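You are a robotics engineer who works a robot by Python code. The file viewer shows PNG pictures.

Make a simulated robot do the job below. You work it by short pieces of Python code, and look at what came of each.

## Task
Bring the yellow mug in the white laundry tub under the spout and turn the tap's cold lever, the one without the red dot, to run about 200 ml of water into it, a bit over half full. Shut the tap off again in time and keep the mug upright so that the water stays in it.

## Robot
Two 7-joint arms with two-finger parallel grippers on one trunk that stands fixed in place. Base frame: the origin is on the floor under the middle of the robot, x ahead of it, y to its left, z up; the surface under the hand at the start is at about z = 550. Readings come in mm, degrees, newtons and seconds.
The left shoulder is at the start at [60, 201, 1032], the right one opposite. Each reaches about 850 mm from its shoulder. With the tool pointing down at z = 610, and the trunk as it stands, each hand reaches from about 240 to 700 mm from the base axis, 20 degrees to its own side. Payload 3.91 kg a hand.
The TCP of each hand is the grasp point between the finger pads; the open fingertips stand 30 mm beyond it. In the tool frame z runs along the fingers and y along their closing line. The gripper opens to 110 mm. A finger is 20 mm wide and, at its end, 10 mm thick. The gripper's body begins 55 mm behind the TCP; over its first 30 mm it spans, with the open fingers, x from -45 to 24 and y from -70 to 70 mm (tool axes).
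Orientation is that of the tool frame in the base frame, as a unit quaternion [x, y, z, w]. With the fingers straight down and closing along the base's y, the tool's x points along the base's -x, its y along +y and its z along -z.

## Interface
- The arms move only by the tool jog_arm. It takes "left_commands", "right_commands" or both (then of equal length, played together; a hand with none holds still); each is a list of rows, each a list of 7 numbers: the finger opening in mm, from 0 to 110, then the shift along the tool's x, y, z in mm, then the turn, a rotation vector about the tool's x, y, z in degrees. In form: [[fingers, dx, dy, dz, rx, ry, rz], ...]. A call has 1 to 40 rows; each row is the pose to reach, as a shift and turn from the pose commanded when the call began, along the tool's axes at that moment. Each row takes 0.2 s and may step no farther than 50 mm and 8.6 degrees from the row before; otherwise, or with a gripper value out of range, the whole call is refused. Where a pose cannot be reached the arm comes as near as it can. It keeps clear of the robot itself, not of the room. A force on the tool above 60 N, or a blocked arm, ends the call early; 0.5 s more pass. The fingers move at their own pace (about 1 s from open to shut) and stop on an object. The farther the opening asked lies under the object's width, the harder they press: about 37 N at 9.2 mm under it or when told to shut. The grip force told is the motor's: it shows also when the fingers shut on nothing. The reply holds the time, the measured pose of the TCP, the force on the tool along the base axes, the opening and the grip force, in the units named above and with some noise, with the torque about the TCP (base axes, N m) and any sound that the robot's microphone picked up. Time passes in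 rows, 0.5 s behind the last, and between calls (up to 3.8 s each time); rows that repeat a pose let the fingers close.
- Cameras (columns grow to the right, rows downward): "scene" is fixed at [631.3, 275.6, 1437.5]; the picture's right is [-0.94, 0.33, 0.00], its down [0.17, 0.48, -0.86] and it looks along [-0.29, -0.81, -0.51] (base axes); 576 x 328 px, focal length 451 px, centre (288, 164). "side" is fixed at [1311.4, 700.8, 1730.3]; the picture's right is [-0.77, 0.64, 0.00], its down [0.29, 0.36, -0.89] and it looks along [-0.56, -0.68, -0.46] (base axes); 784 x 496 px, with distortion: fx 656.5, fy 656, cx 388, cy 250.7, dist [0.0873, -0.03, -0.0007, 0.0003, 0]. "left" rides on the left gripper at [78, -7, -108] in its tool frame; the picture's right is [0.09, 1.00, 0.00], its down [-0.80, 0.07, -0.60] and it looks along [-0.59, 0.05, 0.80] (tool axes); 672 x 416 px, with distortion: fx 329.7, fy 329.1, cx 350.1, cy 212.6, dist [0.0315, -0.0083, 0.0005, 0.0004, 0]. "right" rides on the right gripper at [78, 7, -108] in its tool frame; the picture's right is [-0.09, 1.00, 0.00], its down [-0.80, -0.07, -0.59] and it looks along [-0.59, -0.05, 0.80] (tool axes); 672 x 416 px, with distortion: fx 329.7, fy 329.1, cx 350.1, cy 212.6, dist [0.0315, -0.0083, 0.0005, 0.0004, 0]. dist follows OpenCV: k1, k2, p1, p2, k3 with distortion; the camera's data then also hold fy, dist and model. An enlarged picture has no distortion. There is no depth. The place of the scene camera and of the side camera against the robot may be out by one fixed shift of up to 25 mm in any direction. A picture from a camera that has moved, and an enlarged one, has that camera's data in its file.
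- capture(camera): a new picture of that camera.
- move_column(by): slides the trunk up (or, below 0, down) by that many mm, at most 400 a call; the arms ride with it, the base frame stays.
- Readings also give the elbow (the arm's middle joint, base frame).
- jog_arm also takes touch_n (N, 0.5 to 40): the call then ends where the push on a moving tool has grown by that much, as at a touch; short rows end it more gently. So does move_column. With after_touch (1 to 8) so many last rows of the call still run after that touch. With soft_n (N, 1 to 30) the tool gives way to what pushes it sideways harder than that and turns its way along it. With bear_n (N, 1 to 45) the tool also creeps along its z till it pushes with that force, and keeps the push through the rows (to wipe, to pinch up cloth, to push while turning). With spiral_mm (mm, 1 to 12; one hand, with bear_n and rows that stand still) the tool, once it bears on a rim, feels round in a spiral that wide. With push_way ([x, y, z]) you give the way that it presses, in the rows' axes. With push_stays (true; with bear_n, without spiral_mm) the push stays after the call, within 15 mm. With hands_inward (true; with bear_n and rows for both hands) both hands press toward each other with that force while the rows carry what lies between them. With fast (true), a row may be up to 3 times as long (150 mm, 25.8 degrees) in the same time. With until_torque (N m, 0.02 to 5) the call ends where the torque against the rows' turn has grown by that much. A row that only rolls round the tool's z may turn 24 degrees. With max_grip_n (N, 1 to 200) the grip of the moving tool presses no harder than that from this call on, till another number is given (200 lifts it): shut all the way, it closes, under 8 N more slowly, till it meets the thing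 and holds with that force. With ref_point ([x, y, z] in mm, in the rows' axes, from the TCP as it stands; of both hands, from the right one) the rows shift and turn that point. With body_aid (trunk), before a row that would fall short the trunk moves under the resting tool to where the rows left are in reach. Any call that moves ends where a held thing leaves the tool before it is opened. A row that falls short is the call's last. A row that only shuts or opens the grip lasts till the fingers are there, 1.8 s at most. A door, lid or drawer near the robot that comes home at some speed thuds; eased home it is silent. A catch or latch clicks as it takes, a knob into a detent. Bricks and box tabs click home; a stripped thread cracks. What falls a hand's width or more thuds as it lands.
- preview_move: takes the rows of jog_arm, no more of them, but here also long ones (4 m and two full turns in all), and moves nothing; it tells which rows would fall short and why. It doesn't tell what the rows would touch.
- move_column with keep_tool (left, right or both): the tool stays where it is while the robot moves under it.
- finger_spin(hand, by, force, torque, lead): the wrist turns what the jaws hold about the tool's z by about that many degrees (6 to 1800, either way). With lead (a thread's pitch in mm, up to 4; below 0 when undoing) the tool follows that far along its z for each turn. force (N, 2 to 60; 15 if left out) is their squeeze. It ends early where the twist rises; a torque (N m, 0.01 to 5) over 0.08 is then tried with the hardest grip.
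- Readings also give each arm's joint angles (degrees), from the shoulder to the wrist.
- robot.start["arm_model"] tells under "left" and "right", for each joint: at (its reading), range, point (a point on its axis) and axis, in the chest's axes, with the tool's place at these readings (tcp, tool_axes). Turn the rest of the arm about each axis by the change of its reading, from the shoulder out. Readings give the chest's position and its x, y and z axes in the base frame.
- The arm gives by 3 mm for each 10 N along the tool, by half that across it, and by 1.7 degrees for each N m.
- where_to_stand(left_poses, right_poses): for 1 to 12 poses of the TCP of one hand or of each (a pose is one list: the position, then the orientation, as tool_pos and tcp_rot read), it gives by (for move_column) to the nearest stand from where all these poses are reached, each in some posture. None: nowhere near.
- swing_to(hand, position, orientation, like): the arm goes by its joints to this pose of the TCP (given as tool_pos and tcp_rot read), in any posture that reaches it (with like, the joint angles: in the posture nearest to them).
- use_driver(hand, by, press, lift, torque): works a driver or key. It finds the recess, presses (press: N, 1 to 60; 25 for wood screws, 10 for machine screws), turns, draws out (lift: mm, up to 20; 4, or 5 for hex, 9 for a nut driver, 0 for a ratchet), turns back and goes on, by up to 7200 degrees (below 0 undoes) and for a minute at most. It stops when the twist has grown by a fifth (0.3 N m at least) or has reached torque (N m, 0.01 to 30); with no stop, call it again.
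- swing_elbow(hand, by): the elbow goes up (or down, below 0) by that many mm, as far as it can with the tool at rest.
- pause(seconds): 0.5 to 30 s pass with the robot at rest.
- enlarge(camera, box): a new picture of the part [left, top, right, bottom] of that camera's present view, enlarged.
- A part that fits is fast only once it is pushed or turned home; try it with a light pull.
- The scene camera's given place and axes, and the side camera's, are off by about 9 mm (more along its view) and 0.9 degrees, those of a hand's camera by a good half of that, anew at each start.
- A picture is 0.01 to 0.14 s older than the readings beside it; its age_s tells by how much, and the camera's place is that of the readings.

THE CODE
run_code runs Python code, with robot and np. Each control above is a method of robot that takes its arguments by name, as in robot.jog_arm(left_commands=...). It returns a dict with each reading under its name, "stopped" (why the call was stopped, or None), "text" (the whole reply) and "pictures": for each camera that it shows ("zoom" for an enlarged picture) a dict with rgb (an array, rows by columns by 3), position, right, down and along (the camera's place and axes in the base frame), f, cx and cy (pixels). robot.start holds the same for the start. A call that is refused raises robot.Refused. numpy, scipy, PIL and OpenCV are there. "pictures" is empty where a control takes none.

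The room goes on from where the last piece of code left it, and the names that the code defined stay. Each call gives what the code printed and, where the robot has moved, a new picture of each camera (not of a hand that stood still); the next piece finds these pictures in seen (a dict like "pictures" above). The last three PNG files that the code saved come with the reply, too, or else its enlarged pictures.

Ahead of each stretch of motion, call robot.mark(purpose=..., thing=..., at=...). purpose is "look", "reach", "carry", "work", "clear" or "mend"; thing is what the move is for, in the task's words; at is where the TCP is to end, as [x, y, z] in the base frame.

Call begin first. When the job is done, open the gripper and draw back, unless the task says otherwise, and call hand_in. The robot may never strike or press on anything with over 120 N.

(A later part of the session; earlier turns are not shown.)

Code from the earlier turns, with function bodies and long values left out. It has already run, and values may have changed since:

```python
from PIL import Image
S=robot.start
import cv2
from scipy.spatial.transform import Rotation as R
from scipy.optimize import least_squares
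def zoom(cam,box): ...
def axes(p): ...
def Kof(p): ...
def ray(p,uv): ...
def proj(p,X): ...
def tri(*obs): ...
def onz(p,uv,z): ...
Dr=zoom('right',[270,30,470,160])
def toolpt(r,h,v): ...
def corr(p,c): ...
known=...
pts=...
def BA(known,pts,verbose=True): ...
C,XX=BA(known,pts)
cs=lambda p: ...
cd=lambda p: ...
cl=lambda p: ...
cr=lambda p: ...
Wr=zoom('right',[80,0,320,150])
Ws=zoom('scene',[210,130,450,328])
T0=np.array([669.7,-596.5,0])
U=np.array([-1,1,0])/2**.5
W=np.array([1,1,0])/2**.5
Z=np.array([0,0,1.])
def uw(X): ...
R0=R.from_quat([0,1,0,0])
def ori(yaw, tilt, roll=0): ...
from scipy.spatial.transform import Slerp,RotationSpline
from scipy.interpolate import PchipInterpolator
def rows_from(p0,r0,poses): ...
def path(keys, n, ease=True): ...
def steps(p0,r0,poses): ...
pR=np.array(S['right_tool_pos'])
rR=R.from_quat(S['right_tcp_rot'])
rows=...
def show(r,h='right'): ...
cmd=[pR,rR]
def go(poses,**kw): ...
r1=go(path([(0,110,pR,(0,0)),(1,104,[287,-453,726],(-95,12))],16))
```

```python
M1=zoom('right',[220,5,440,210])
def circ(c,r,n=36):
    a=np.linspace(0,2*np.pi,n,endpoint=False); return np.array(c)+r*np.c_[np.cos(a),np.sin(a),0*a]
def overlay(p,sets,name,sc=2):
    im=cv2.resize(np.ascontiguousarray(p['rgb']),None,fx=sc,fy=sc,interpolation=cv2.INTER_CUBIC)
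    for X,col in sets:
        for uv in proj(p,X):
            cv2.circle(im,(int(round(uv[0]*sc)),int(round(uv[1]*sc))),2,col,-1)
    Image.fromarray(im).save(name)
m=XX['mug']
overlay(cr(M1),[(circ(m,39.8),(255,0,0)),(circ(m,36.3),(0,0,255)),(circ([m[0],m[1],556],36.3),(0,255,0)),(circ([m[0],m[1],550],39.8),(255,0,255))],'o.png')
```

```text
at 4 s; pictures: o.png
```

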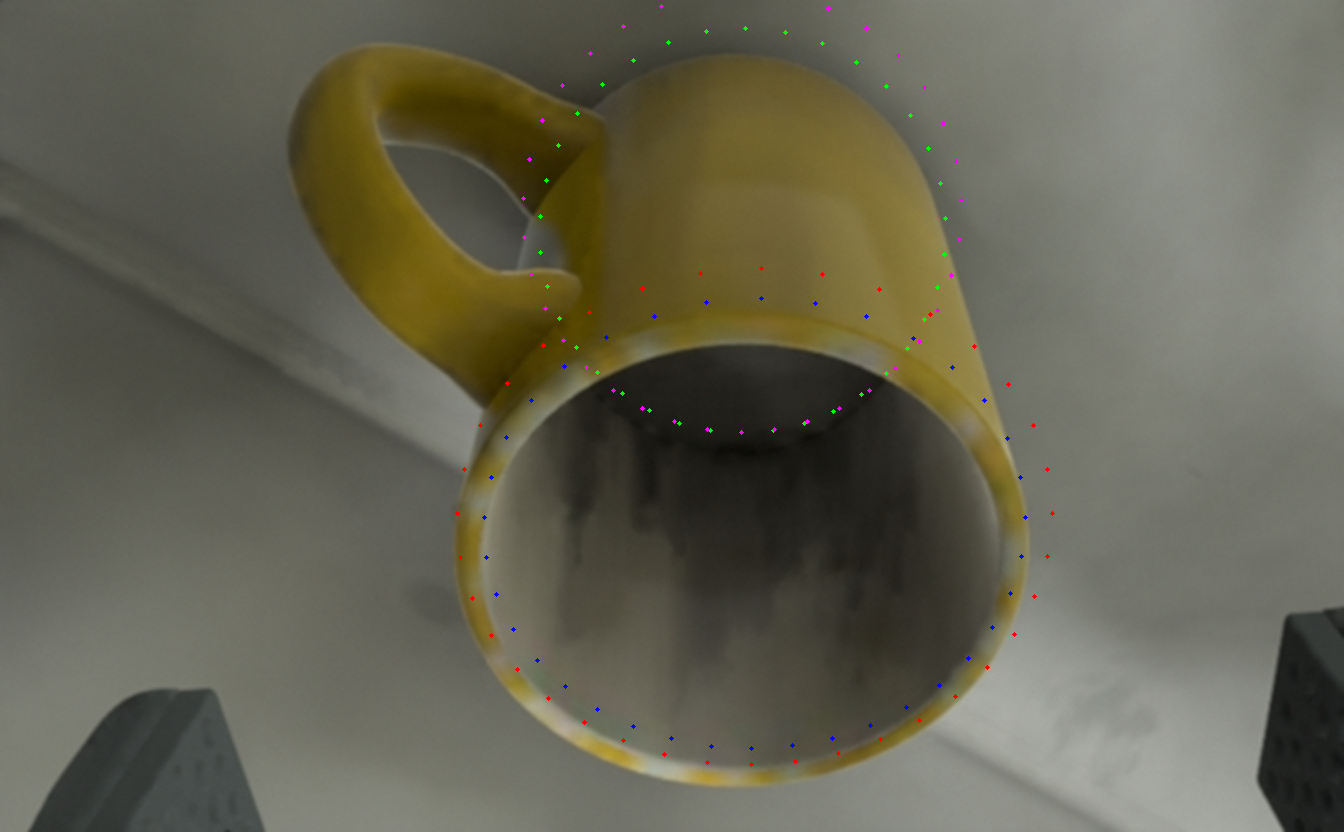

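```python
def fitc(p,uvs,z):
    Q=np.array([onz(p,uv,z) for uv in uvs])[:,:2]
    o=least_squares(lambda x:np.linalg.norm(Q-x[:2],axis=1)-x[2],[*Q.mean(0),38]); return o.x,np.abs(o.fun).max()
outer=np.array([(456,550),(1029,545),(745,787),(745,312),(510,690),(972,690)])/2
inner=np.array([(483,545),(1001,545),(745,768),(745,343),(600,380),(890,380)])/2
for z in (640,643,646,649): print(z,fitc(cr(M1),outer,z),fitc(cr(M1),inner,z))
def hitcyl(p,uv,c,r,far=True):
    o,d=ray(p,uv); e=o[:2]-np.array(c[:2]); a=d[:2]@d[:2]; b=2*e@d[:2]; cc=e@e-r*r
    t=(-b+(1 if far else -1)*np.sqrt(b*b-4*a*cc))/(2*a); return o+t*d
for z in (643,646):
    x,_=fitc(cr(M1),inner,z); xo,_=fitc(cr(M1),outer,z)
    print('inner floor',hitcyl(cr(M1),(742/2,452/2),x,x[2]),'outer bottom',hitcyl(cr(M1),(738/2,53/2),xo,xo[2],False))
A1=zoom('scene',[270,205,380,310]);A2=zoom('side',[365,290,455,385])
```

```text
640 (array([ 282.23, -484.88,   41.02]), np.float64(0.3924941672457578)) (array([ 282.12, -484.65,   37.05]), np.float64(0.1286263552180742))
643 (array([ 282.56, -482.59,   40.23]), np.float64(0.3849708556886995)) (array([ 282.45, -482.35,   36.34]), np.float64(0.12616085089988616))
646 (array([ 282.88, -480.29,   39.45]), np.float64(0.37744754436463523)) (array([ 282.77, -480.06,   35.63]), np.float64(0.12369534658282788))
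649 (array([ 283.2 , -478.  ,   38.66]), np.float64(0.36992423280212705)) (array([ 283.1 , -477.77,   34.92]), np.float64(0.12122984229113598))
inner floor [ 277.97 -518.42  551.45] outer bottom [ 289.81 -443.02  556.31]
inner floor [ 278.39 -515.42  556.23] outer bottom [ 289.99 -441.49  561.  ]
at 4 s; pictures: 032_zoom.png, 033_zoom.png
```

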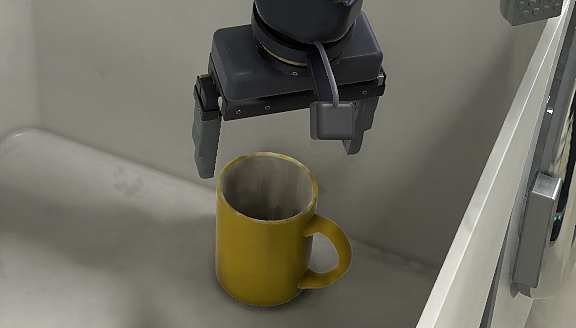

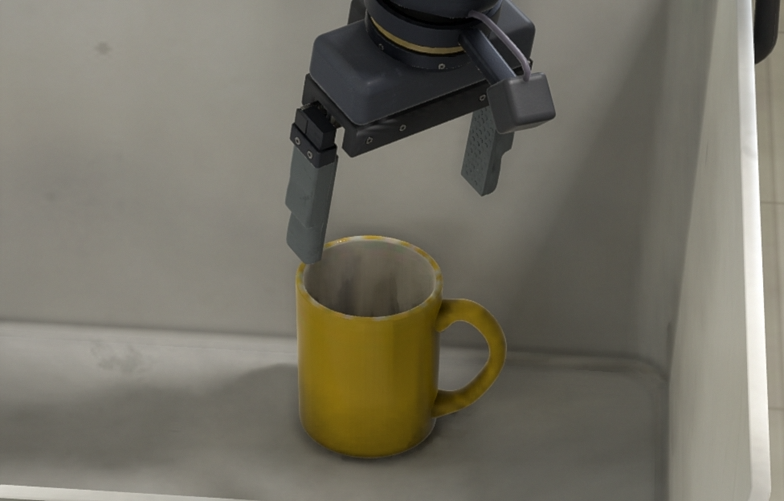

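```python
known+=[('side',A2,(296,253.5),toolpt(r1,'right',[0,61.5,30])),('side',A2,(471.5,184),toolpt(r1,'right',[0,-51.5,30])),
('scene',A1,(207,177),toolpt(r1,'right',[10,56.5,30])),('scene',A1,(353,153),toolpt(r1,'right',[10,-56.5,30]))]
uvm=tuple(proj(cr(M1),[282.5,-482.4,643])[0])
pts['mug'].append(('right',M1,uvm))
pts['f3'].append(('right',seen['right'],(631.5,91.5)))
C,XX=BA(known,pts)
for n in XX: print(n,XX[n])
```

```text
scene (318, 289) [-1.11  0.04]
 side (238, 327) [ 0.78 -0.56]
 scene (160, 104) [ 0.81 -0.13]
 right (85, 174) [ 0.56 -0.26]
 right (111, 241) [0.71 0.73]
 right (571, 210) [-0.51  1.2 ]
 left (128, 209) [0.17 0.66]
 side (471.5, 184) [-0.35  0.56]
 scene (207, 177) [0.82 1.03]
 scene (353, 153) [0.04 1.3 ]
s3 side (202, 340) [-0.6 -0.1]
plug right (459, 326) [-0.37  0.58]
cost 21.566551518399805 151 1.5182898851527271
{'scene': array([ 0.01,  9.42, 17.04,  0.54,  0.01,  0.9 ]), 'side': array([ 6.56, -5.18,  5.11, -0.52,  0.51,  0.11]), 'left': array([ 7.65, -0.08,  2.13, -0.13,  0.43,  0.32]), 'right': array([-2.61, -7.37, 22.77, -0.22, -0.7 ,  0.47])} [-4.62 -1.5  -4.48]
s1 [ 694.11 -564.62  857.41]
s2 [ 717.05 -530.99  857.31]
s3 [ 870.75 -459.86  856.61]
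plug [ 822.03 -440.    880.67]
f1 [ 595.67 -518.54  547.71]
f2 [ 539.07 -463.35  547.31]
f3 [ 505.55 -536.83  547.98]
f4 [ 606.21 -476.15  547.54]
f5 [ 381.92 -413.42  548.2 ]
f6 [ 503.79 -211.38  546.86]
f7 [ 586.01 -292.06  547.31]
drain [ 474.42 -405.78  549.33]
red [ 720.36 -546.55  907.55]
hottop [ 721.93 -545.02  992.89]
coldtop [ 615.59 -652.13  992.5 ]
mug [ 282.1  -482.47  641.21]
at 4 s; pictures: none, as the robot has not moved
```

```python
robot.mark(purpose='reach',thing='yellow mug',at=[282.3,-482.5,613])
G=np.array([282.0,-482.8,613])
r2=go(path([(0,104,cmd[0],(-95,12)),(1,104,G,(-95,12))],7))
if not r2['stopped'] and np.linalg.norm(r2['right_wrist_force'])<4:
    r3=go([(60,G,ori(-95,12))]*3,max_grip_n=30)
```

```text
steps (np.float64(21.21151519970655), np.float64(0.0))
stopped in row 7 (right hand): the force on the tool passed its limit at 66 N (the readings are from after the stop); the commanded pose is now the measured one t 5.8 {'right_tool_pos': [284.1, -480.7, 633.5], 'right_tcp_rot': [0.731, 0.674, -0.063, 0.085], 'right_wrist_force': [-1.2, 0.0, -1.2], 'right_moment': [-0.03, -0.02, 0.01], 'right_grip_width': 103.1, 'right_grip_force': 0.0, 'right_joint angles': [15.4, 69.9, -48.2, 109.4, -57.8, -20.5, 125.0], 'right_elbow': [365.9, -319.6, 1110.2], "right joints allow a turn about the tool's z of": [260.0, -340.0], 'chest position': [1.5, -1.5, 1031.6]}
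at 6 s; hardest force stop 66 N; pictures: scene, right, side
```

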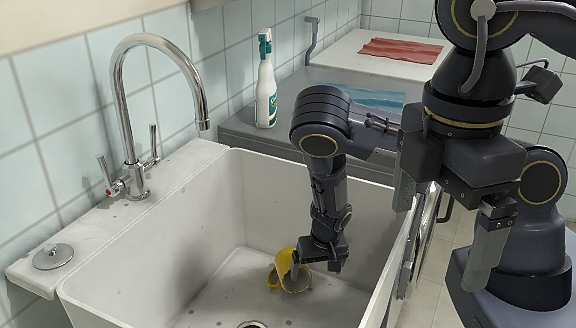

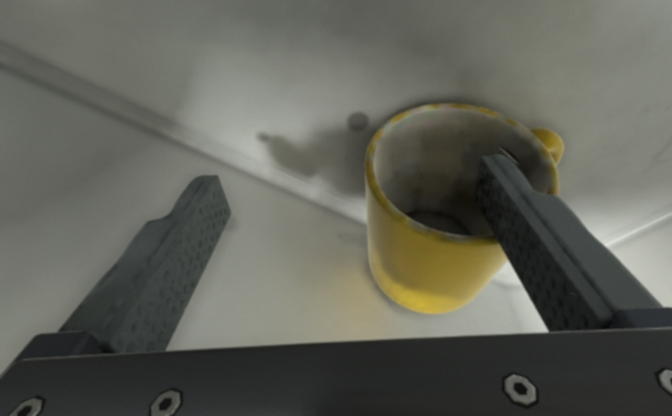

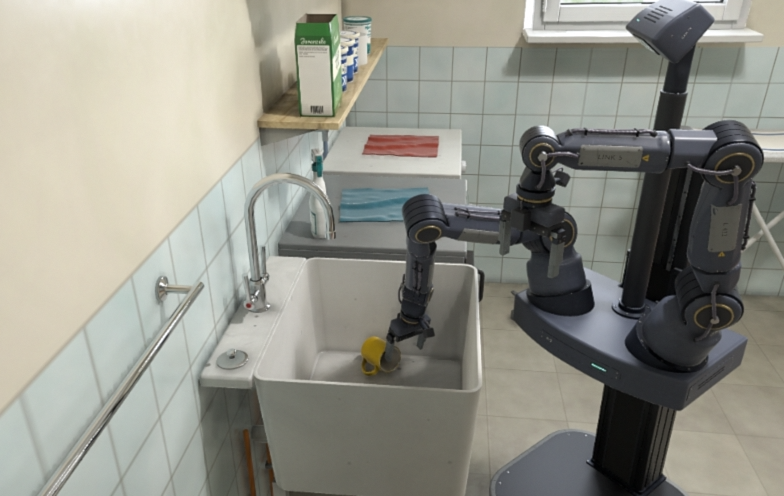

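```python
print(r2['text'])
B1=zoom('scene',[245,220,365,310]);B2=zoom('side',[340,305,450,390]);B3=zoom('right',[330,80,600,330])
```

```text
time: 5.8
left_tool_pos: [376.9, -13.2, 1153.6]
left_tcp_rot: [0.002, 1.0, 0.001, -0.001]
left_wrist_force: [-0.4, -0.5, 1.8]
left_moment: [0.03, -0.05, -0.01]
left_grip_width: 109.9
left_grip_force: 0.1
left_joint angles: [-48.0, 24.4, -4.8, 78.9, -12.5, 90.9, 44.6]
left_elbow: [153.3, 209.4, 1358.1]
right_tool_pos: [284.1, -480.7, 633.5]
right_tcp_rot: [0.731, 0.674, -0.063, 0.085]
right_wrist_force: [-1.2, 0.0, -1.2]
right_moment: [-0.03, -0.02, 0.01]
right_grip_width: 103.1
right_grip_force: 0.0
right_joint angles: [15.4, 69.9, -48.2, 109.4, -57.8, -20.5, 125.0]
right_elbow: [365.9, -319.6, 1110.2]
right joints allow a turn about the tool's z of: [260.0, -340.0]
trunk travel left (down, up): [-477.0, 113.0]
chest position: [1.5, -1.5, 1031.6]
chest axes: [[1.0, -0.0012, -0.0018], [0.0012, 1.0, 0.0017], [0.0018, -0.0017, 1.0]]
stops so far: 1, the hardest at 66 N
stopped in row 7 (right hand): the force on the tool passed its limit at 66 N (the readings are from after the stop); the commanded pose is now the measured one
at 6 s; pictures: 036_zoom.png, 037_zoom.png, 038_zoom.png
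```

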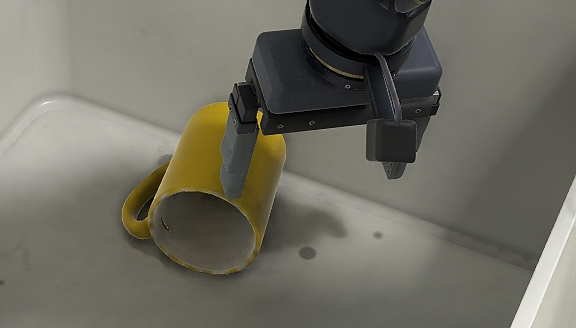

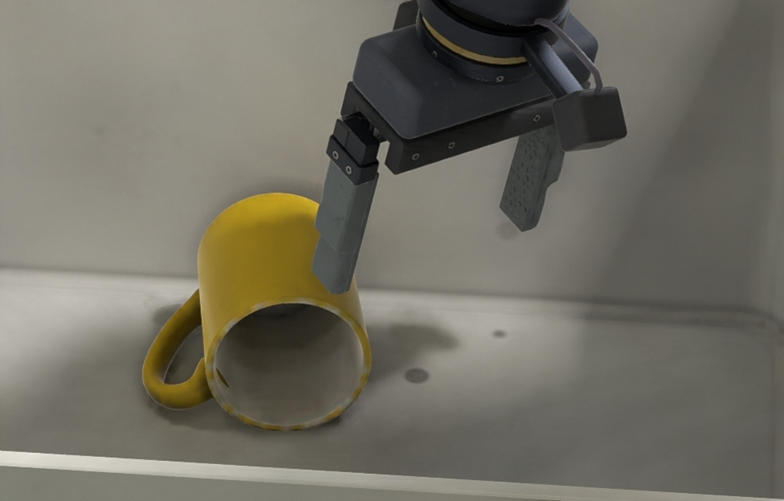

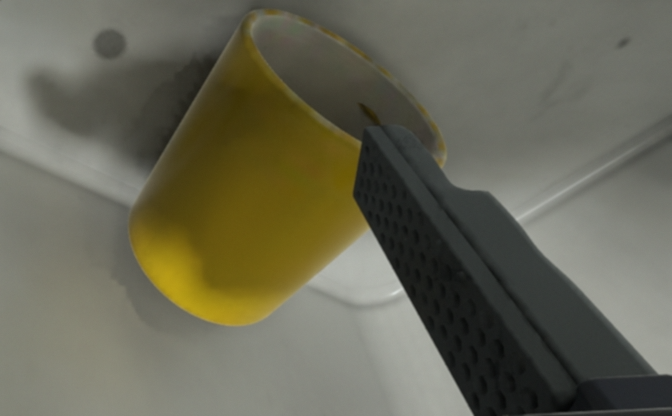

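```python
c=robot.capture(camera='right'); print(c['text']); Image.fromarray(c['pictures']['right']['rgb']).save('a.png')
B1=zoom('scene',[205,200,385,328]);B2=zoom('side',[310,295,460,395])
Image.fromarray(B1['rgb']).save('b.png');Image.fromarray(B2['rgb']).save('c.png')
```

```text
taken
at 6 s; pictures: a.png, b.png, c.png
```

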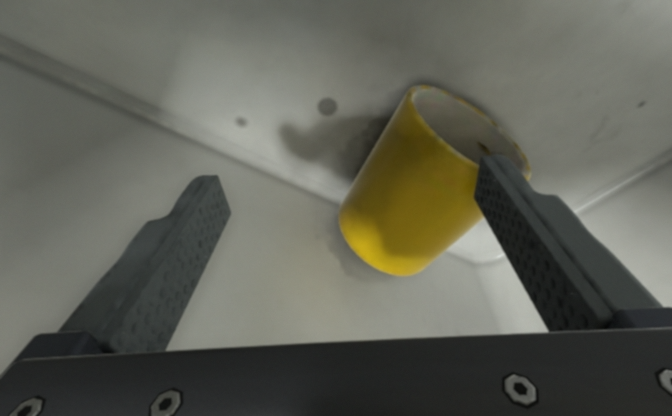

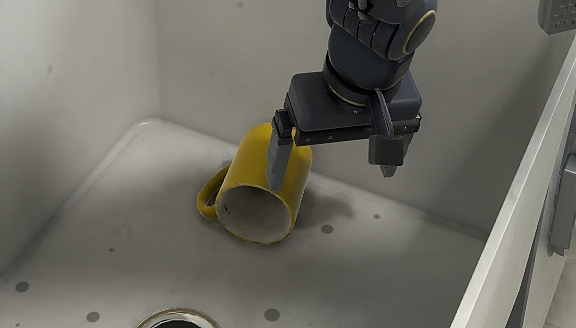

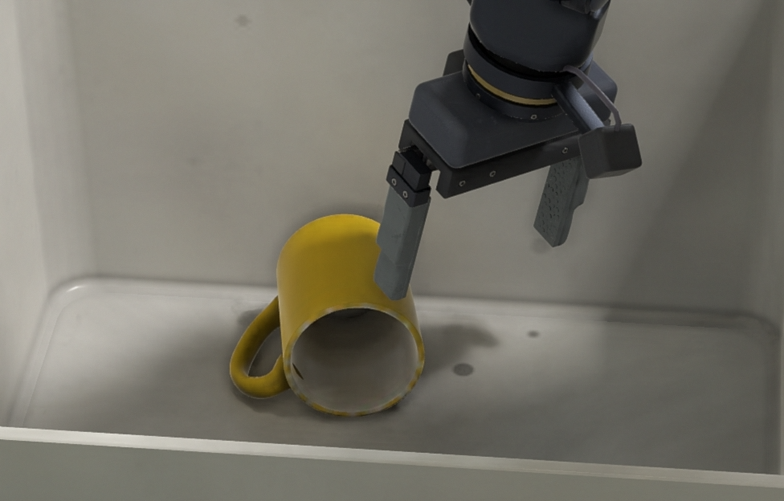

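```python
r3=robot.pause(seconds=1.0); show(r3)
B1=zoom('scene',[245,220,365,310]);B2=zoom('side',[340,305,450,390]);B3=zoom('right',[300,60,600,300])
```

```text
None t 7.3 {'right_tool_pos': [298.5, -474.1, 665.6], 'right_tcp_rot': [0.726, 0.678, -0.044, 0.103], 'right_wrist_force': [-0.7, 0.1, 0.3], 'right_mean force': [0.21, 0.19, 0.12], 'right_moment': [0.03, -0.02, -0.02], 'right_grip_width': 103.1, 'right_grip_force': 0.1, 'right_joint angles': [12.2, 65.5, -49.9, 112.8, -58.4, -22.1, 124.4], 'right_elbow': [360.9, -310.9, 1143.0], 'chest position': [1.6, -0.6, 1033.6]}
at 7 s; pictures: scene, right, side, 043_zoom.png, 044_zoom.png, 045_zoom.png
```

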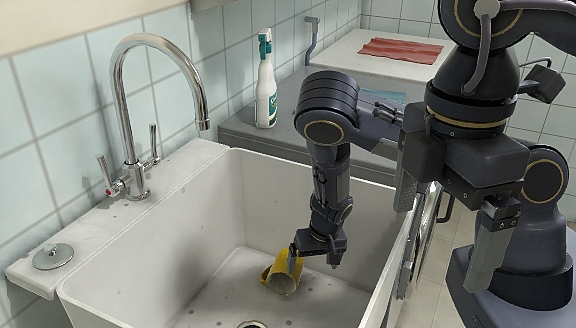

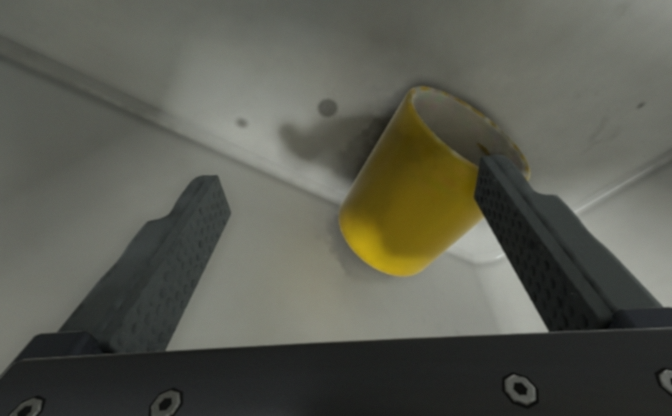

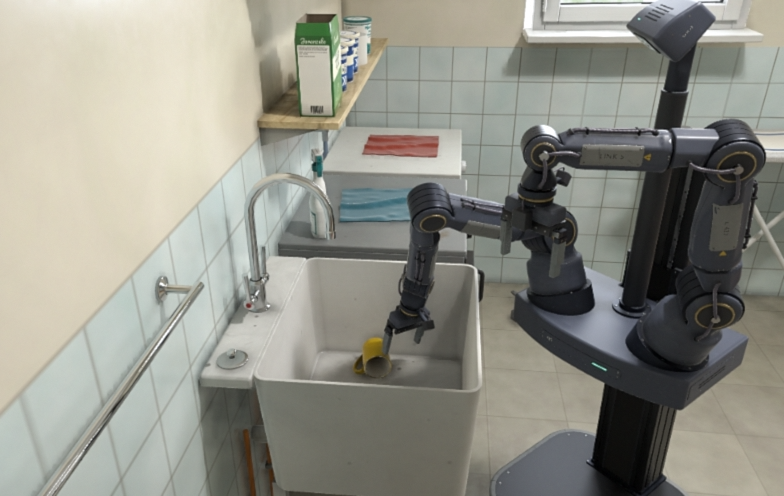

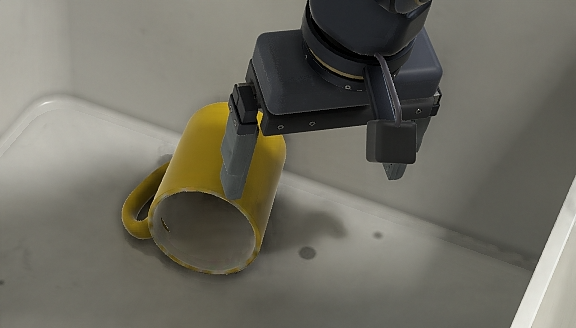

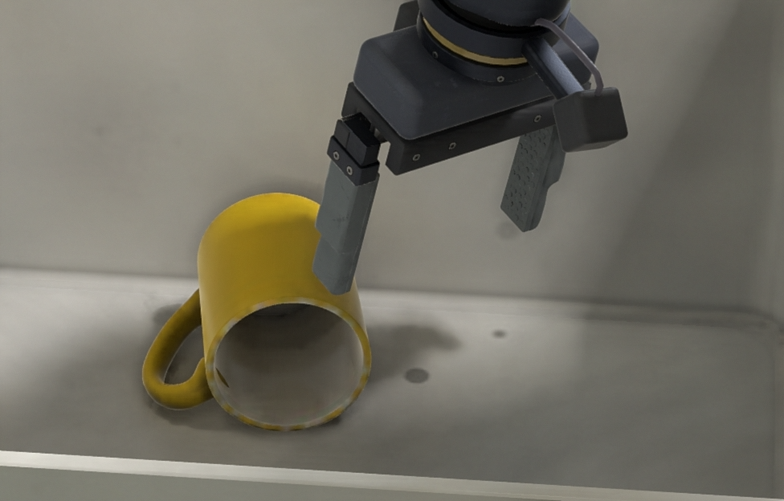

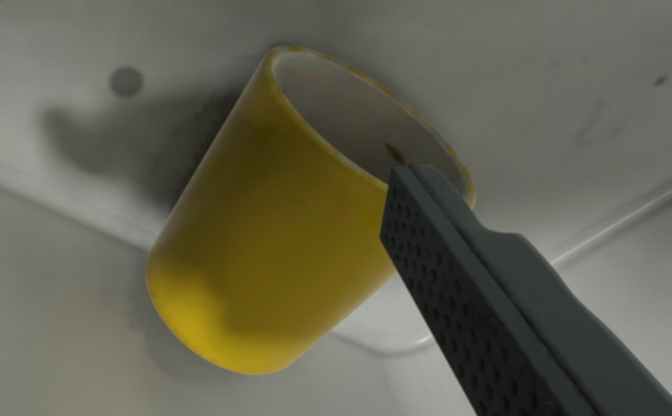

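```python
cmd[:]=[np.array(r3['right_tool_pos']),R.from_quat(r3['right_tcp_rot'])]
T0=np.array([668.8,-598.6,0])
print(tri((cs(B1),(203,231)),(cd(B2),(288,364)),(cr(B3),(368,128))))
obs_rim=[(cs(B1),[(148,222),(257,240),(190,187),(215,275)]),(cd(B2),[(204,364),(372,364),(288,297),(288,431)]),(cr(B3),[(266,62),(285,45),(370,80),(476,195),(330,152),(440,135)])]
obs_side=[(cs(B1),[(165,172),(190,122),(268,218),(283,170)]),(cd(B2),[(199,270),(202,330),(365,320)]),(cr(B3),[(240,97),(165,222),(310,345),(385,282)])]
obs_bot=[(cd(B2),[(278,192)]),(cr(B3),[(147,275),(185,345),(250,375)]),(cs(B1),[(222,101)])]
def mugframe(x):
    a=np.array([np.cos(np.radians(x[3]))*np.cos(np.radians(x[4])),np.sin(np.radians(x[3]))*np.cos(np.radians(x[4])),np.sin(np.radians(x[4]))]); return x[:3],a
def resm(x):
    c,a=mugframe(x); r=[]
    e1=np.cross(Z,a);e1/=np.linalg.norm(e1);e2=np.cross(a,e1);t=np.linspace(0,2*np.pi,1440)
    ring=lambda c,rad:c+rad*(np.outer(np.cos(t),e1)+np.outer(np.sin(t),e2))
    for p,uvs in obs_rim:
        for uv in uvs:
            o,d=ray(p,uv); r.append(np.linalg.norm(np.cross(ring(c-a*1.5,x[5])-o,d),axis=1).min())
    for p,uvs in obs_side:
        for uv in uvs:
            o,d=ray(p,uv); n=np.cross(d,a); r.append(abs((c-o)@n)/np.linalg.norm(n)-x[5])
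    for p,uvs in obs_bot:
        for uv in uvs:
            o,d=ray(p,uv); r.append(np.linalg.norm(np.cross(ring(c-a*(x[6]-6),x[5]-6)-o,d),axis=1).min()-6)
    return np.array(r)
o=least_squares(resm,[378,-487,588,50,0,40,95],diff_step=1e-4,x_scale=1);print(o.x,o.fun)
mc,ma=mugframe(o.x); print(uw(mc),uw(mc-ma*95))
print('handle',tri((cs(B1),(128,218)),(cd(B2),(154,382))))
```

```text
(array([ 368.22, -506.55,  583.98]), array([1.09, 1.02, 1.46]))
[ 369.94 -503.16  585.36   56.14    0.51   39.42   96.98] [ 0.62  1.62  0.22  1.1   0.88  1.8   0.18  0.5   0.94  0.1   0.73  0.77  1.56  0.1   0.74 -1.69 -0.61 -1.47 -1.34 -0.02  0.99  0.6  -1.17 -0.49
  0.65 -1.23 -0.82  1.13  1.29 -0.68]
[ 278.81 -143.84  585.36] [ 260.45 -237.04  584.51]
handle (array([ 408.71, -558.4 ,  560.07]), array([1.7, 1.7]))
at 7 s; pictures: none, as the robot has not moved
```

```python
Rr3=seen['right']
pts['g1']=[('scene',B1,(308,253)),('side',B2,(417,376)),('right',B3,(126.5,81.5))]
pts['g2']=[('scene',B1,(378,236)),('side',B2,(499,334)),('right',Rr3,(241.5,122.5))]
pts['f3'].append(('right',B3,(659.5,80.5)))
known+=[('side',B2,(322,283.5),toolpt(r3,'right',[0,61.5,30])),('side',B2,(511.5,220),toolpt(r3,'right',[0,-51.5,30]))]
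C,XX=BA(known,pts)
for n in XX: print(n,XX[n])
obs_rim=[(cs(B1),[(148,222),(257,240),(190,187),(215,275)]),(cd(B2),[(204,364),(372,364),(288,297),(288,431)]),(cr(B3),[(266,62),(285,45),(370,80),(476,195),(330,152),(440,135)])]
obs_side=[(cs(B1),[(165,172),(190,122),(268,218),(283,170)]),(cd(B2),[(199,270),(202,330),(365,320)]),(cr(B3),[(240,97),(165,222),(310,345),(385,282)])]
obs_bot=[(cd(B2),[(278,192)]),(cr(B3),[(147,275),(185,345),(250,375)]),(cs(B1),[(222,101)])]
o=least_squares(resm,o.x,diff_step=1e-4,x_scale=1);print(o.x,o.fun)
mc,ma=mugframe(o.x); print(uw(mc),uw(mc-ma*95))
hp=tri((cs(B1),(128,218)),(cd(B2),(154,382)))[0];print('handle',hp)
e1=np.cross(Z,ma);e1/=np.linalg.norm(e1);e2=np.cross(ma,e1);t=np.linspace(0,2*np.pi,36)
print((hp-mc)@ma,(hp-mc)@e1,(hp-mc)@e2)
ring=lambda c,rad:c+rad*(np.outer(np.cos(t),e1)+np.outer(np.sin(t),e2))
hd=-e1*np.cos(np.radians(25))-e2*np.sin(np.radians(25))
th=np.linspace(0,np.pi,15)
hpts=mc-np.outer(47-28*np.cos(th),ma)+np.outer(40+30*np.sin(th),hd)
sets=[(ring(mc,o.x[5]),(255,0,0)),(ring(mc-ma*(o.x[6]-6),o.x[5]),(0,0,255)),(hpts,(0,255,0))]
cambox=np.array([toolpt(r3,'right',[x,y,z]) for x in(62,100) for y in(-14,22) for z in(-115,-75)])
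overlay(cr(B3),sets,'a.png',1);overlay(cd(B2),sets+[(cambox,(255,0,255))],'b.png',1);overlay(cs(B1),sets+[(cambox,(255,0,255))],'c.png',1)
cb=tri((cs(B1),(391,141)),(cd(B2),(590,118)))[0];print('cam box',R.from_quat(r3['right_tcp_rot']).inv().apply(cb-r3['right_tool_pos']))
```

```text
scene (318, 289) [-1.14 -0.07]
 side (238, 327) [ 0.81 -0.63]
 scene (160, 104) [ 0.96 -0.25]
 right (111, 241) [0.1  1.12]
 right (571, 210) [-0.6   1.49]
 left (128, 209) [0.15 0.73]
 side (471.5, 184) [-0.65  0.91]
 scene (207, 177) [0.3  1.39]
 scene (353, 153) [-0.44  1.69]
 side (322, 283.5) [ 0.94 -0.55]
s3 side (202, 340) [-0.67 -0.1 ]
plug right (459, 326) [-0.36  0.64]
f3 right (631.5, 91.5) [-1.38  0.63]
f3 right (659.5, 80.5) [ 1.19 -1.  ]
g2 scene (378, 236) [ 0.69 -0.36]
g2 right (241.5, 122.5) [ 0.66 -0.14]
cost 36.70494925241281 169 2.7596924708518693
{'scene': array([-0.46, 10.03, 17.59,  0.5 , -0.04,  0.92]), 'side': array([ 5.63, -3.77,  4.67, -0.58,  0.48,  0.13]), 'left': array([ 7.84,  0.04,  2.3 , -0.18,  0.51,  0.26]), 'right': array([-1.76, -7.58, 23.45, -0.29, -0.53,  0.44])} [-3.9  -1.58 -5.34]
s1 [ 693.5  -565.67  856.58]
s2 [ 716.46 -532.06  856.42]
s3 [ 870.31 -461.21  855.35]
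plug [ 821.57 -441.22  879.52]
f1 [ 594.78 -519.96  546.61]
f2 [ 538.2  -464.59  546.33]
f3 [ 504.65 -538.19  546.95]
f4 [ 605.38 -477.54  546.41]
f5 [ 381.06 -414.3   547.67]
f6 [ 503.63 -212.46  544.9 ]
f7 [ 585.78 -293.39  545.5 ]
drain [ 473.69 -406.92  548.21]
red [ 719.83 -547.6   906.74]
hottop [ 721.5  -546.06  992.13]
coldtop [ 615.04 -653.2   991.9 ]
mug [ 282.39 -481.36  642.52]
g1 [ 292.26 -498.1   545.72]
g2 [ 237.56 -498.38  545.19]
[ 369.67 -502.79  585.93   56.12    0.69   39.3    96.55] [ 0.38  1.26  0.03  0.77  1.08  1.81  0.24  0.56  0.7   0.04  0.72  0.63  1.17  0.1   0.7  -1.68 -0.38 -1.28 -1.14  0.2   1.    0.5  -1.22 -0.77
  0.33 -0.75 -1.08  0.7   0.86 -0.  ]
[ 279.27 -143.77  585.93] [ 260.94 -236.98  584.78]
handle [ 407.69 -559.27  559.53]
-26.01528416155181 -63.04526732478239 -26.08927655939942
cam box [  82.98    6.39 -122.74]
at 7 s; pictures: a.png, b.png, c.png
```

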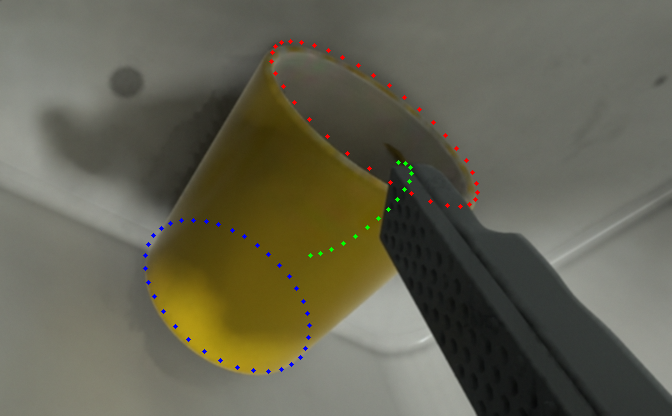

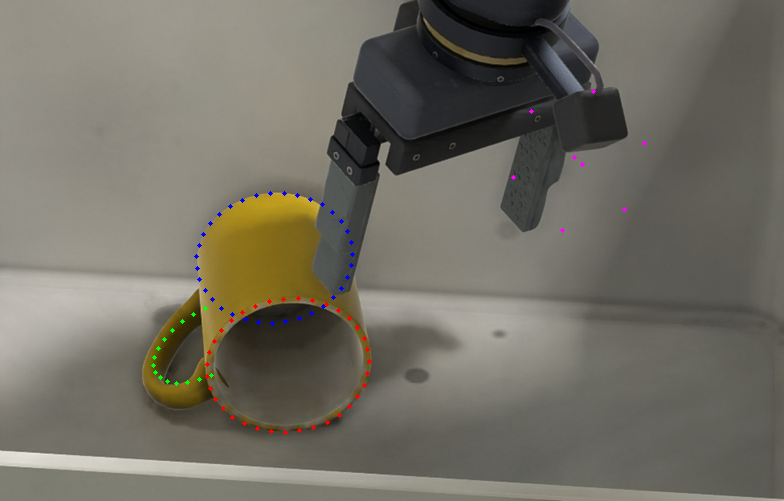

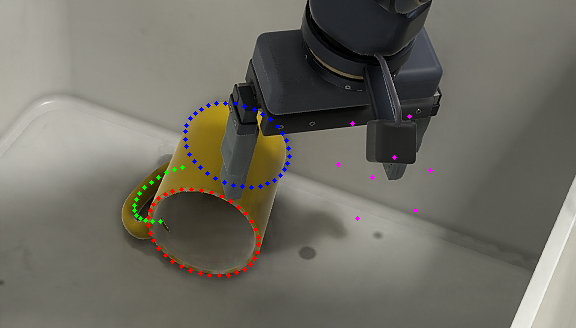

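```python
AM=S['arm_model']['right']; CH=np.array([1.3,0.,1032.7])
def fk(q):
    Rm=R.identity(); tv=np.zeros(3); P=[]
    for i in range(7):
        p=np.array(AM['point'][i]); a=np.array(AM['axis'][i]); a/=np.linalg.norm(a)
        P.append(Rm.apply(p)+tv+CH)
        Ri=R.from_rotvec(a*np.radians(q[i]-AM['at'][i]))
        tv=Rm.apply(p-Ri.apply(p))+tv; Rm=Rm*Ri
    return Rm.apply(AM['tcp'])+tv+CH,Rm*R.from_matrix(np.array(AM['tool_axes']).T),np.array(P)
def ik(q0,p,r,w=0.02):
    f=lambda q:(lambda F:np.r_[F[0]-p,3*(F[1]*r.inv()).as_rotvec(degrees=True),w*(q-q0)])(fk(q))
    lo,hi=np.array(AM['range']).T
    return least_squares(f,np.clip(q0,lo+.01,hi-.01),bounds=(lo,hi)).x
print(fk(r3['right_joint angles'])[0],r3['right_tool_pos'])
def box(x,y,z,s=4):
    g=[np.linspace(a,b,max(2,int(abs(b-a)/s)+1)) for a,b in(x,y,z)]
    return np.array(np.meshgrid(*g)).reshape(3,-1).T
def hand(g):
    h=g/2
    return dict(fp=np.r_[box((-10,10),(h,h+10),(5,30),2.5),box((-12,12),(h,h+15),(-55,5),3)],fm=np.r_[box((-10,10),(-h,-h-10),(5,30),2.5),box((-12,12),(-h,-h-15),(-55,5),3)],
      body=np.r_[box((-24,24),(-70,70),(-105,-55),8),box((-45,-24),(-20,20),(-100,-55),8),box((-38,38),(-38,38),(-245,-105),20)],cam=box((63,103),(-12,24),(-143,-103),10))
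FL=546.5
def clear(g,p,r,mug=True):
    out={}
    for k,v in hand(g).items():
        X=p+r.apply(v); q=uw(X)
        d=dict(floor=(X[:,2]-FL).min(),wall=(q[:,1]+250+(q[:,2]-FL)*20/310).min())
        if mug:
            a=(X-mc)@ma; rad=np.linalg.norm(X-mc-np.outer(a,ma),axis=1)
            d['mug']=np.hypot(np.maximum(rad-40,0),np.maximum(np.maximum(a,-96-a),0)).min()
            d['hdl']=np.linalg.norm(X[:,None]-hpts[None],axis=2).min()-7
        out[k]={a:round(float(b),1) for a,b in d.items()}
    return out
ma=np.array([np.cos(np.radians(56)),np.sin(np.radians(56)),0]); e1=np.cross(Z,ma); mc=np.array([369.7,-502.8,586.])
hd=-e1*np.cos(np.radians(23))-Z*np.sin(np.radians(23)); th=np.linspace(0,np.pi,30)
hpts=mc-np.outer(46-30*np.cos(th),ma)+np.outer(40+34*np.sin(th)**0.7,hd)
RG=R.from_rotvec(-ma*np.radians(8))*ori(-124,48)
PG=mc-ma*37-RG.apply([0,0,12]); print(PG,RG.as_matrix())
for b in (0,20,40,60,80): print(b,clear(110,PG-RG.apply([0,0,b]),RG))
print('now',clear(103,cmd[0],cmd[1]))
```

```text
[ 298.13 -474.01  666.55] [298.5, -474.1, 665.6]
[ 353.07 -525.46  593.95] [[ 0.46  0.82 -0.34]
 [ 0.5  -0.55 -0.67]
 [-0.74  0.14 -0.66]]
0 {'fp': {'floor': 27.9, 'wall': 63.5, 'mug': 15.0, 'hdl': 11.7}, 'fm': {'floor': 11.2, 'wall': 39.7, 'mug': 15.0, 'hdl': 84.1}, 'body': {'floor': 56.5, 'wall': 90.8, 'mug': 13.2, 'hdl': 58.5}, 'cam': {'floor': 38.2, 'wall': 196.5, 'mug': 90.6, 'hdl': 111.5}}
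20 {'fp': {'floor': 41.1, 'wall': 78.6, 'mug': 15.0, 'hdl': 19.1}, 'fm': {'floor': 24.4, 'wall': 54.8, 'mug': 15.0, 'hdl': 84.4}, 'body': {'floor': 69.7, 'wall': 105.8, 'mug': 33.0, 'hdl': 78.4}, 'cam': {'floor': 51.5, 'wall': 211.6, 'mug': 105.5, 'hdl': 130.7}}
40 {'fp': {'floor': 54.4, 'wall': 93.7, 'mug': 15.5, 'hdl': 27.8}, 'fm': {'floor': 37.7, 'wall': 69.9, 'mug': 15.5, 'hdl': 86.6}, 'body': {'floor': 83.0, 'wall': 120.9, 'mug': 52.9, 'hdl': 98.4}, 'cam': {'floor': 64.7, 'wall': 226.7, 'mug': 121.5, 'hdl': 150.2}}
60 {'fp': {'floor': 67.6, 'wall': 108.8, 'mug': 18.8, 'hdl': 42.2}, 'fm': {'floor': 50.9, 'wall': 85.0, 'mug': 18.8, 'hdl': 92.8}, 'body': {'floor': 96.2, 'wall': 136.0, 'mug': 72.9, 'hdl': 118.3}, 'cam': {'floor': 78.0, 'wall': 241.8, 'mug': 138.6, 'hdl': 169.7}}
80 {'fp': {'floor': 80.9, 'wall': 123.8, 'mug': 29.3, 'hdl': 59.5}, 'fm': {'floor': 64.2, 'wall': 100.1, 'mug': 29.3, 'hdl': 102.4}, 'body': {'floor': 109.5, 'wall': 151.1, 'mug': 92.8, 'hdl': 138.3}, 'cam': {'floor': 91.2, 'wall': 256.9, 'mug': 156.3, 'hdl': 189.4}}
now {'fp': {'floor': 92.4, 'wall': 106.2, 'mug': 19.4, 'hdl': 83.3}, 'fm': {'floor': 82.3, 'wall': 29.9, 'mug': 79.0, 'hdl': 153.4}, 'body': {'floor': 161.5, 'wall': 28.3, 'mug': 104.4, 'hdl': 162.2}, 'cam': {'floor': 197.5, 'wall': 138.1, 'mug': 170.6, 'hdl': 238.3}}
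at 7 s; pictures: none, as the robot has not moved
```

```python
def path(keys,n,ease=0.6):
    # keys: (s, grip, pos, Rotation)
    s=np.array([k[0] for k in keys],float); r0=keys[0][3]
    V=np.array([[k[1],*k[2],*(r0.inv()*k[3]).as_rotvec()] for k in keys],float)
    f=PchipInterpolator(s,V); t=np.arange(1,n+1)/n
    t=(1-ease)*t+ease*(3*t**2-2*t**3)
    return [(float(np.clip(v[0],0,110)),v[1:4],r0*R.from_rotvec(v[4:])) for v in f(s[0]+t*(s[-1]-s[0]))]
PP=PG-RG.apply([0,0,85])+[0,0,12]
pa=path([(0,103,cmd[0],cmd[1]),(0.45,110,(cmd[0]*.6+PP*.4)+[0,8,18],Slerp([0,1],R.concatenate([cmd[1],RG]))(0.4)),(1,110,PP,RG)],16)
q=np.array(r3['right_joint angles'])
for g,p,r in pa[1::2]:
    q=ik(q,p,r); c=clear(g,p,r); print(p,q,fk(q)[2][3],min(min(v.values()) for v in c.values()))
q=ik(q,PG,RG);print('grasp',q,fk(q)[2][3]); qg=q
Rup=R.from_rotvec(-e1*np.pi/2); print(Rup.apply(ma))
mugT=RG.inv().apply(mc-PG)
DEST=T0+U*184+[0,0,FL+96]
for yaw in(0,-20,-40):
    RD=R.from_euler('z',yaw,degrees=True)*Rup*RG; PD=DEST-RD.apply(mugT); q=qg
    print(yaw,PD,RD.apply([0,0,1]))
    for g,p,r in path([(0,60,PG,RG),(0.2,60,PG+[15,15,50],RG),(0.8,60,PD+[0,0,40],RD),(1,60,PD,RD)],10):
        q=ik(q,p,r); print('  ',p,q,fk(q)[2][3],uw(fk(q)[2][5]))
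print(robot.preview_move(right_commands=rows_from(*cmd,pa))['text'])
```

```text
[ 303.64 -471.41  670.53] [  9.64  65.85 -50.16 113.05 -55.96 -19.29 125.98] [ 363.95 -296.44 1145.84] 24.0
[ 312.03 -467.76  676.61] [  5.15  67.28 -51.21 113.24 -51.35 -15.28 128.59] [ 370.41 -271.57 1146.64] 29.8
[ 323.06 -464.71  681.19] [  0.48  69.53 -51.8  112.15 -46.47  -9.1  132.62] [ 376.53 -243.54 1143.75] 35.0
[ 335.94 -463.93  682.12] [ -3.04  72.4  -51.48 109.06 -41.87  -0.73 137.2 ] [ 381.63 -219.52 1135.46] 37.6
[ 349.71 -464.19  679.55] [ -5.12  75.78 -50.57 104.09 -37.51   9.11 141.48] [ 386.26 -201.53 1121.6 ] 38.6
[ 363.04 -465.22  674.21] [ -5.79  79.49 -49.65  97.77 -33.62  19.19 145.  ] [ 390.58 -190.22 1102.99] 39.1
[ 374.33 -466.96  667.63] [ -5.38  83.03 -49.1   91.23 -30.6   28.04 147.59] [ 393.99 -185.08 1082.94] 39.6
[ 381.83 -468.66  662.27] [ -4.63  85.58 -48.91  86.25 -28.75  34.08 149.14] [ 395.88 -183.97 1067.4 ] 38.0
grasp [  6.65  94.32 -51.1   77.12 -29.91  28.52 150.19] [ 394.85 -228.56  996.36]
[0. 0. 1.]
0 [ 533.32 -474.46  614.42] [ 0.45  0.5  -0.74]
   [ 355.49 -521.01  612.29] [  4.71  91.85 -51.12  80.08 -30.07  28.48 149.61] [ 396.74 -222.92 1013.92] [324.21 -20.81 748.17]
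   [ 362.21 -514.53  636.42] [  2.31  88.48 -50.96  82.98 -30.2   29.4  148.47] [ 397.63 -216.5  1037.41] [324.05 -11.48 772.3 ]
   [ 375.76 -506.92  645.75] [  1.71  85.86 -49.53  82.99 -29.87  30.5  146.81] [ 396.97 -218.39 1053.1 ] [319.03  -0.64 786.19]
   [ 410.17 -497.4   649.36] [  8.76  74.12 -39.45  83.05 -28.85  25.46 136.95] [ 381.25 -278.76 1103.54] [292.94 -13.38 825.28]
   [ 458.77 -487.36  652.05] [ 31.75  61.94 -11.29  78.39 -22.64  24.32 113.19] [ 313.55 -402.44 1129.21] [248.16 -62.07 855.82]
   [ 504.39 -479.21  653.68] [ 54.88  66.89  18.88  66.25 -10.31  34.57  86.48] [ 238.85 -484.86 1071.05] [ 203.64 -116.72  840.26]
   [ 530.52 -474.9   654.36] [61.51 75.58 31.12 54.7  -3.43 45.67 74.78] [ 216.22 -499.68 1014.06] [ 178.98 -142.69  810.76]
   [ 533.32 -474.46  649.38] [61.81 77.45 32.19 52.39 -2.82 47.19 73.45] [ 215.92 -498.91 1002.92] [ 176.41 -145.01  801.72]
   [ 533.32 -474.46  629.67] [61.49 80.55 32.1  49.05 -3.03 47.69 72.2 ] [ 219.27 -494.81  985.3 ] [ 176.41 -145.01  782.01]
   [ 533.32 -474.46  614.42] [61.16 83.05 32.07 46.15 -3.15 48.26 71.21] [ 221.97 -490.69  971.29] [ 176.41 -145.01  766.76]
-20 [ 531.6  -472.26  614.42] [ 0.59  0.31 -0.74]
   [ 355.52 -521.05  612.29] [  4.71  91.84 -51.12  80.07 -30.07  28.48 149.61] [ 396.74 -222.97 1013.92] [324.16 -20.82 748.17]
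   [ 362.22 -514.59  636.42] [  2.32  88.48 -50.96  82.97 -30.2   29.4  148.47] [ 397.63 -216.55 1037.4 ] [323.99 -11.51 772.3 ]
   [ 375.72 -506.8   645.75] [  1.65  85.95 -49.61  82.97 -29.7   30.54 147.15] [ 397.02 -217.89 1052.77] [319.11  -0.43 786.04]
   [ 409.81 -496.8   649.36] [  7.63  75.   -40.92  83.35 -27.43  24.86 141.04] [ 383.54 -271.25 1100.94] [295.38 -11.72 824.05]
   [ 457.9  -486.12  652.05] [ 27.95  62.02 -16.21  81.69 -22.74  18.25 126.45] [ 323.6  -386.26 1134.65] [262.67 -58.55 853.9 ]
   [ 503.01 -477.38  653.68] [ 55.7   64.19  18.78  75.78 -15.98  18.91 106.3 ] [ 231.47 -487.07 1085.67] [ 238.23 -111.64  839.04]
   [ 528.84 -472.74  654.36] [ 67.75  73.3   37.23  69.83 -11.79  23.31  94.15] [ 182.65 -515.31 1022.1 ] [ 227.49 -136.65  810.61]
   [ 531.6  -472.26  649.38] [ 68.71  75.29  39.04  68.39 -11.49  24.01  92.54] [ 178.8  -516.11 1009.77] [ 226.47 -138.87  801.71]
   [ 531.6  -472.26  629.67] [ 68.64  78.37  39.22  65.58 -11.91  24.26  91.01] [ 180.69 -513.55  991.88] [ 226.47 -138.87  782.  ]
   [ 531.6  -472.26  614.42] [ 68.54  80.8   39.44  63.2  -12.21  24.61  89.78] [ 182.16 -510.81  977.91] [ 226.47 -138.87  766.75]
-40 [ 530.74 -469.61  614.42] [ 0.66  0.09 -0.74]
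   [ 355.53 -521.11  612.29] [  4.72  91.84 -51.12  80.06 -30.07  28.48 149.6 ] [ 396.73 -223.02 1013.91] [324.11 -20.86 748.17]
   [ 362.23 -514.67  636.42] [  2.33  88.47 -50.96  82.96 -30.2   29.4  148.46] [ 397.62 -216.62 1037.39] [323.93 -11.56 772.3 ]
   [ 375.7  -506.66  645.75] [  1.57  86.05 -49.7   82.93 -29.53  30.62 147.51] [ 397.08 -217.27 1052.31] [319.21  -0.09 785.79]
   [ 409.63 -496.09  649.36] [  6.31  76.21 -42.56  83.41 -25.86  24.67 145.2 ] [ 386.21 -262.09 1096.98] [297.72  -8.6  822.05]
   [ 457.46 -484.64  652.05] [ 22.05  63.53 -23.4   84.19 -21.2   13.19 140.  ] [ 340.34 -358.86 1136.23] [276.12 -49.78 850.88]
   [ 502.32 -475.18  653.68] [ 48.68  61.61   9.    83.12 -22.37   3.66 133.5 ] [ 256.27 -465.38 1108.05] [269.7  -95.16 837.12]
   [ 527.99 -470.13  654.36] [ 65.26  69.58  31.3   80.86 -26.48   0.92 128.4 ] [ 192.62 -511.19 1045.73] [ 271.1  -114.44  810.37]
   [ 530.74 -469.61  649.38] [ 67.    71.76  33.85  79.88 -27.33   0.84 127.43] [ 185.5  -514.38 1031.66] [ 271.41 -115.98  801.7 ]
   [ 530.74 -469.61  629.67] [ 67.48  75.11  34.5   77.24 -28.45   0.98 126.23] [ 185.16 -513.78 1011.71] [ 271.41 -115.98  781.99]
   [ 530.74 -469.61  614.42] [ 67.89  77.77  35.17  75.03 -29.37   1.25 125.21] [ 184.42 -512.59  995.91] [ 271.41 -115.98  766.73]
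every row is in reach
at 7 s; pictures: scene, side
```

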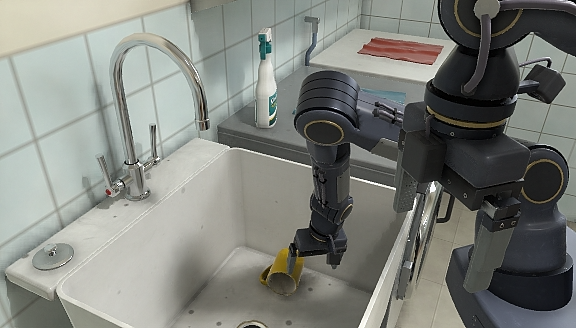

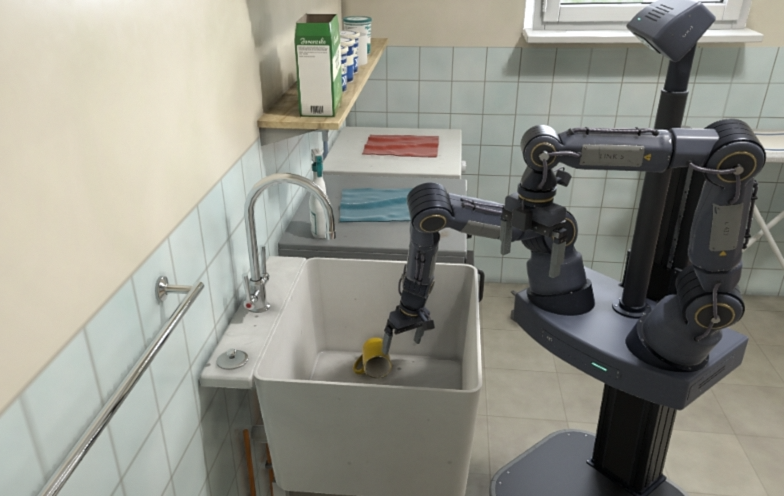

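```python
robot.mark(purpose='mend',thing='yellow mug',at=list(map(float,PG)))
r4=go(pa,touch_n=8)
print(np.array(r4['right_tool_pos'])-PP,(R.from_quat(r4['right_tcp_rot'])*RG.inv()).as_rotvec(degrees=True))
E1=zoom('right',[200,40,500,270])
overlay(cr(E1),[(ring(mc,39.5),(255,0,0)),(ring(mc-ma*90,39.5),(0,0,255)),(hpts,(0,255,0))],'a.png',2)
```

```text
steps (np.float64(7.234930861325002), np.float64(4.13395680018859))
None t 12.3 {'right_tool_pos': [381.2, -469.8, 663.8], 'right_tcp_rot': [0.82, 0.401, -0.326, 0.247], 'right_wrist_force': [-0.2, 0.1, 0.2], 'right_moment': [-0.02, -0.02, -0.02], 'right_grip_width': 110.4, 'right_grip_force': 0.0, 'right_joint angles': [-5.5, 85.7, -50.1, 87.2, -26.8, 33.0, 148.2], 'right_elbow': [393.9, -179.4, 1066.4], "right joints allow a turn about the tool's z of": [80.0, -340.0], 'chest position': [1.9, -0.3, 1033.1]}
[-0.63 -1.14  1.53] [ 0.07 -0.36 -0.19]
at 12 s; pictures: scene, right, side, a.png
```

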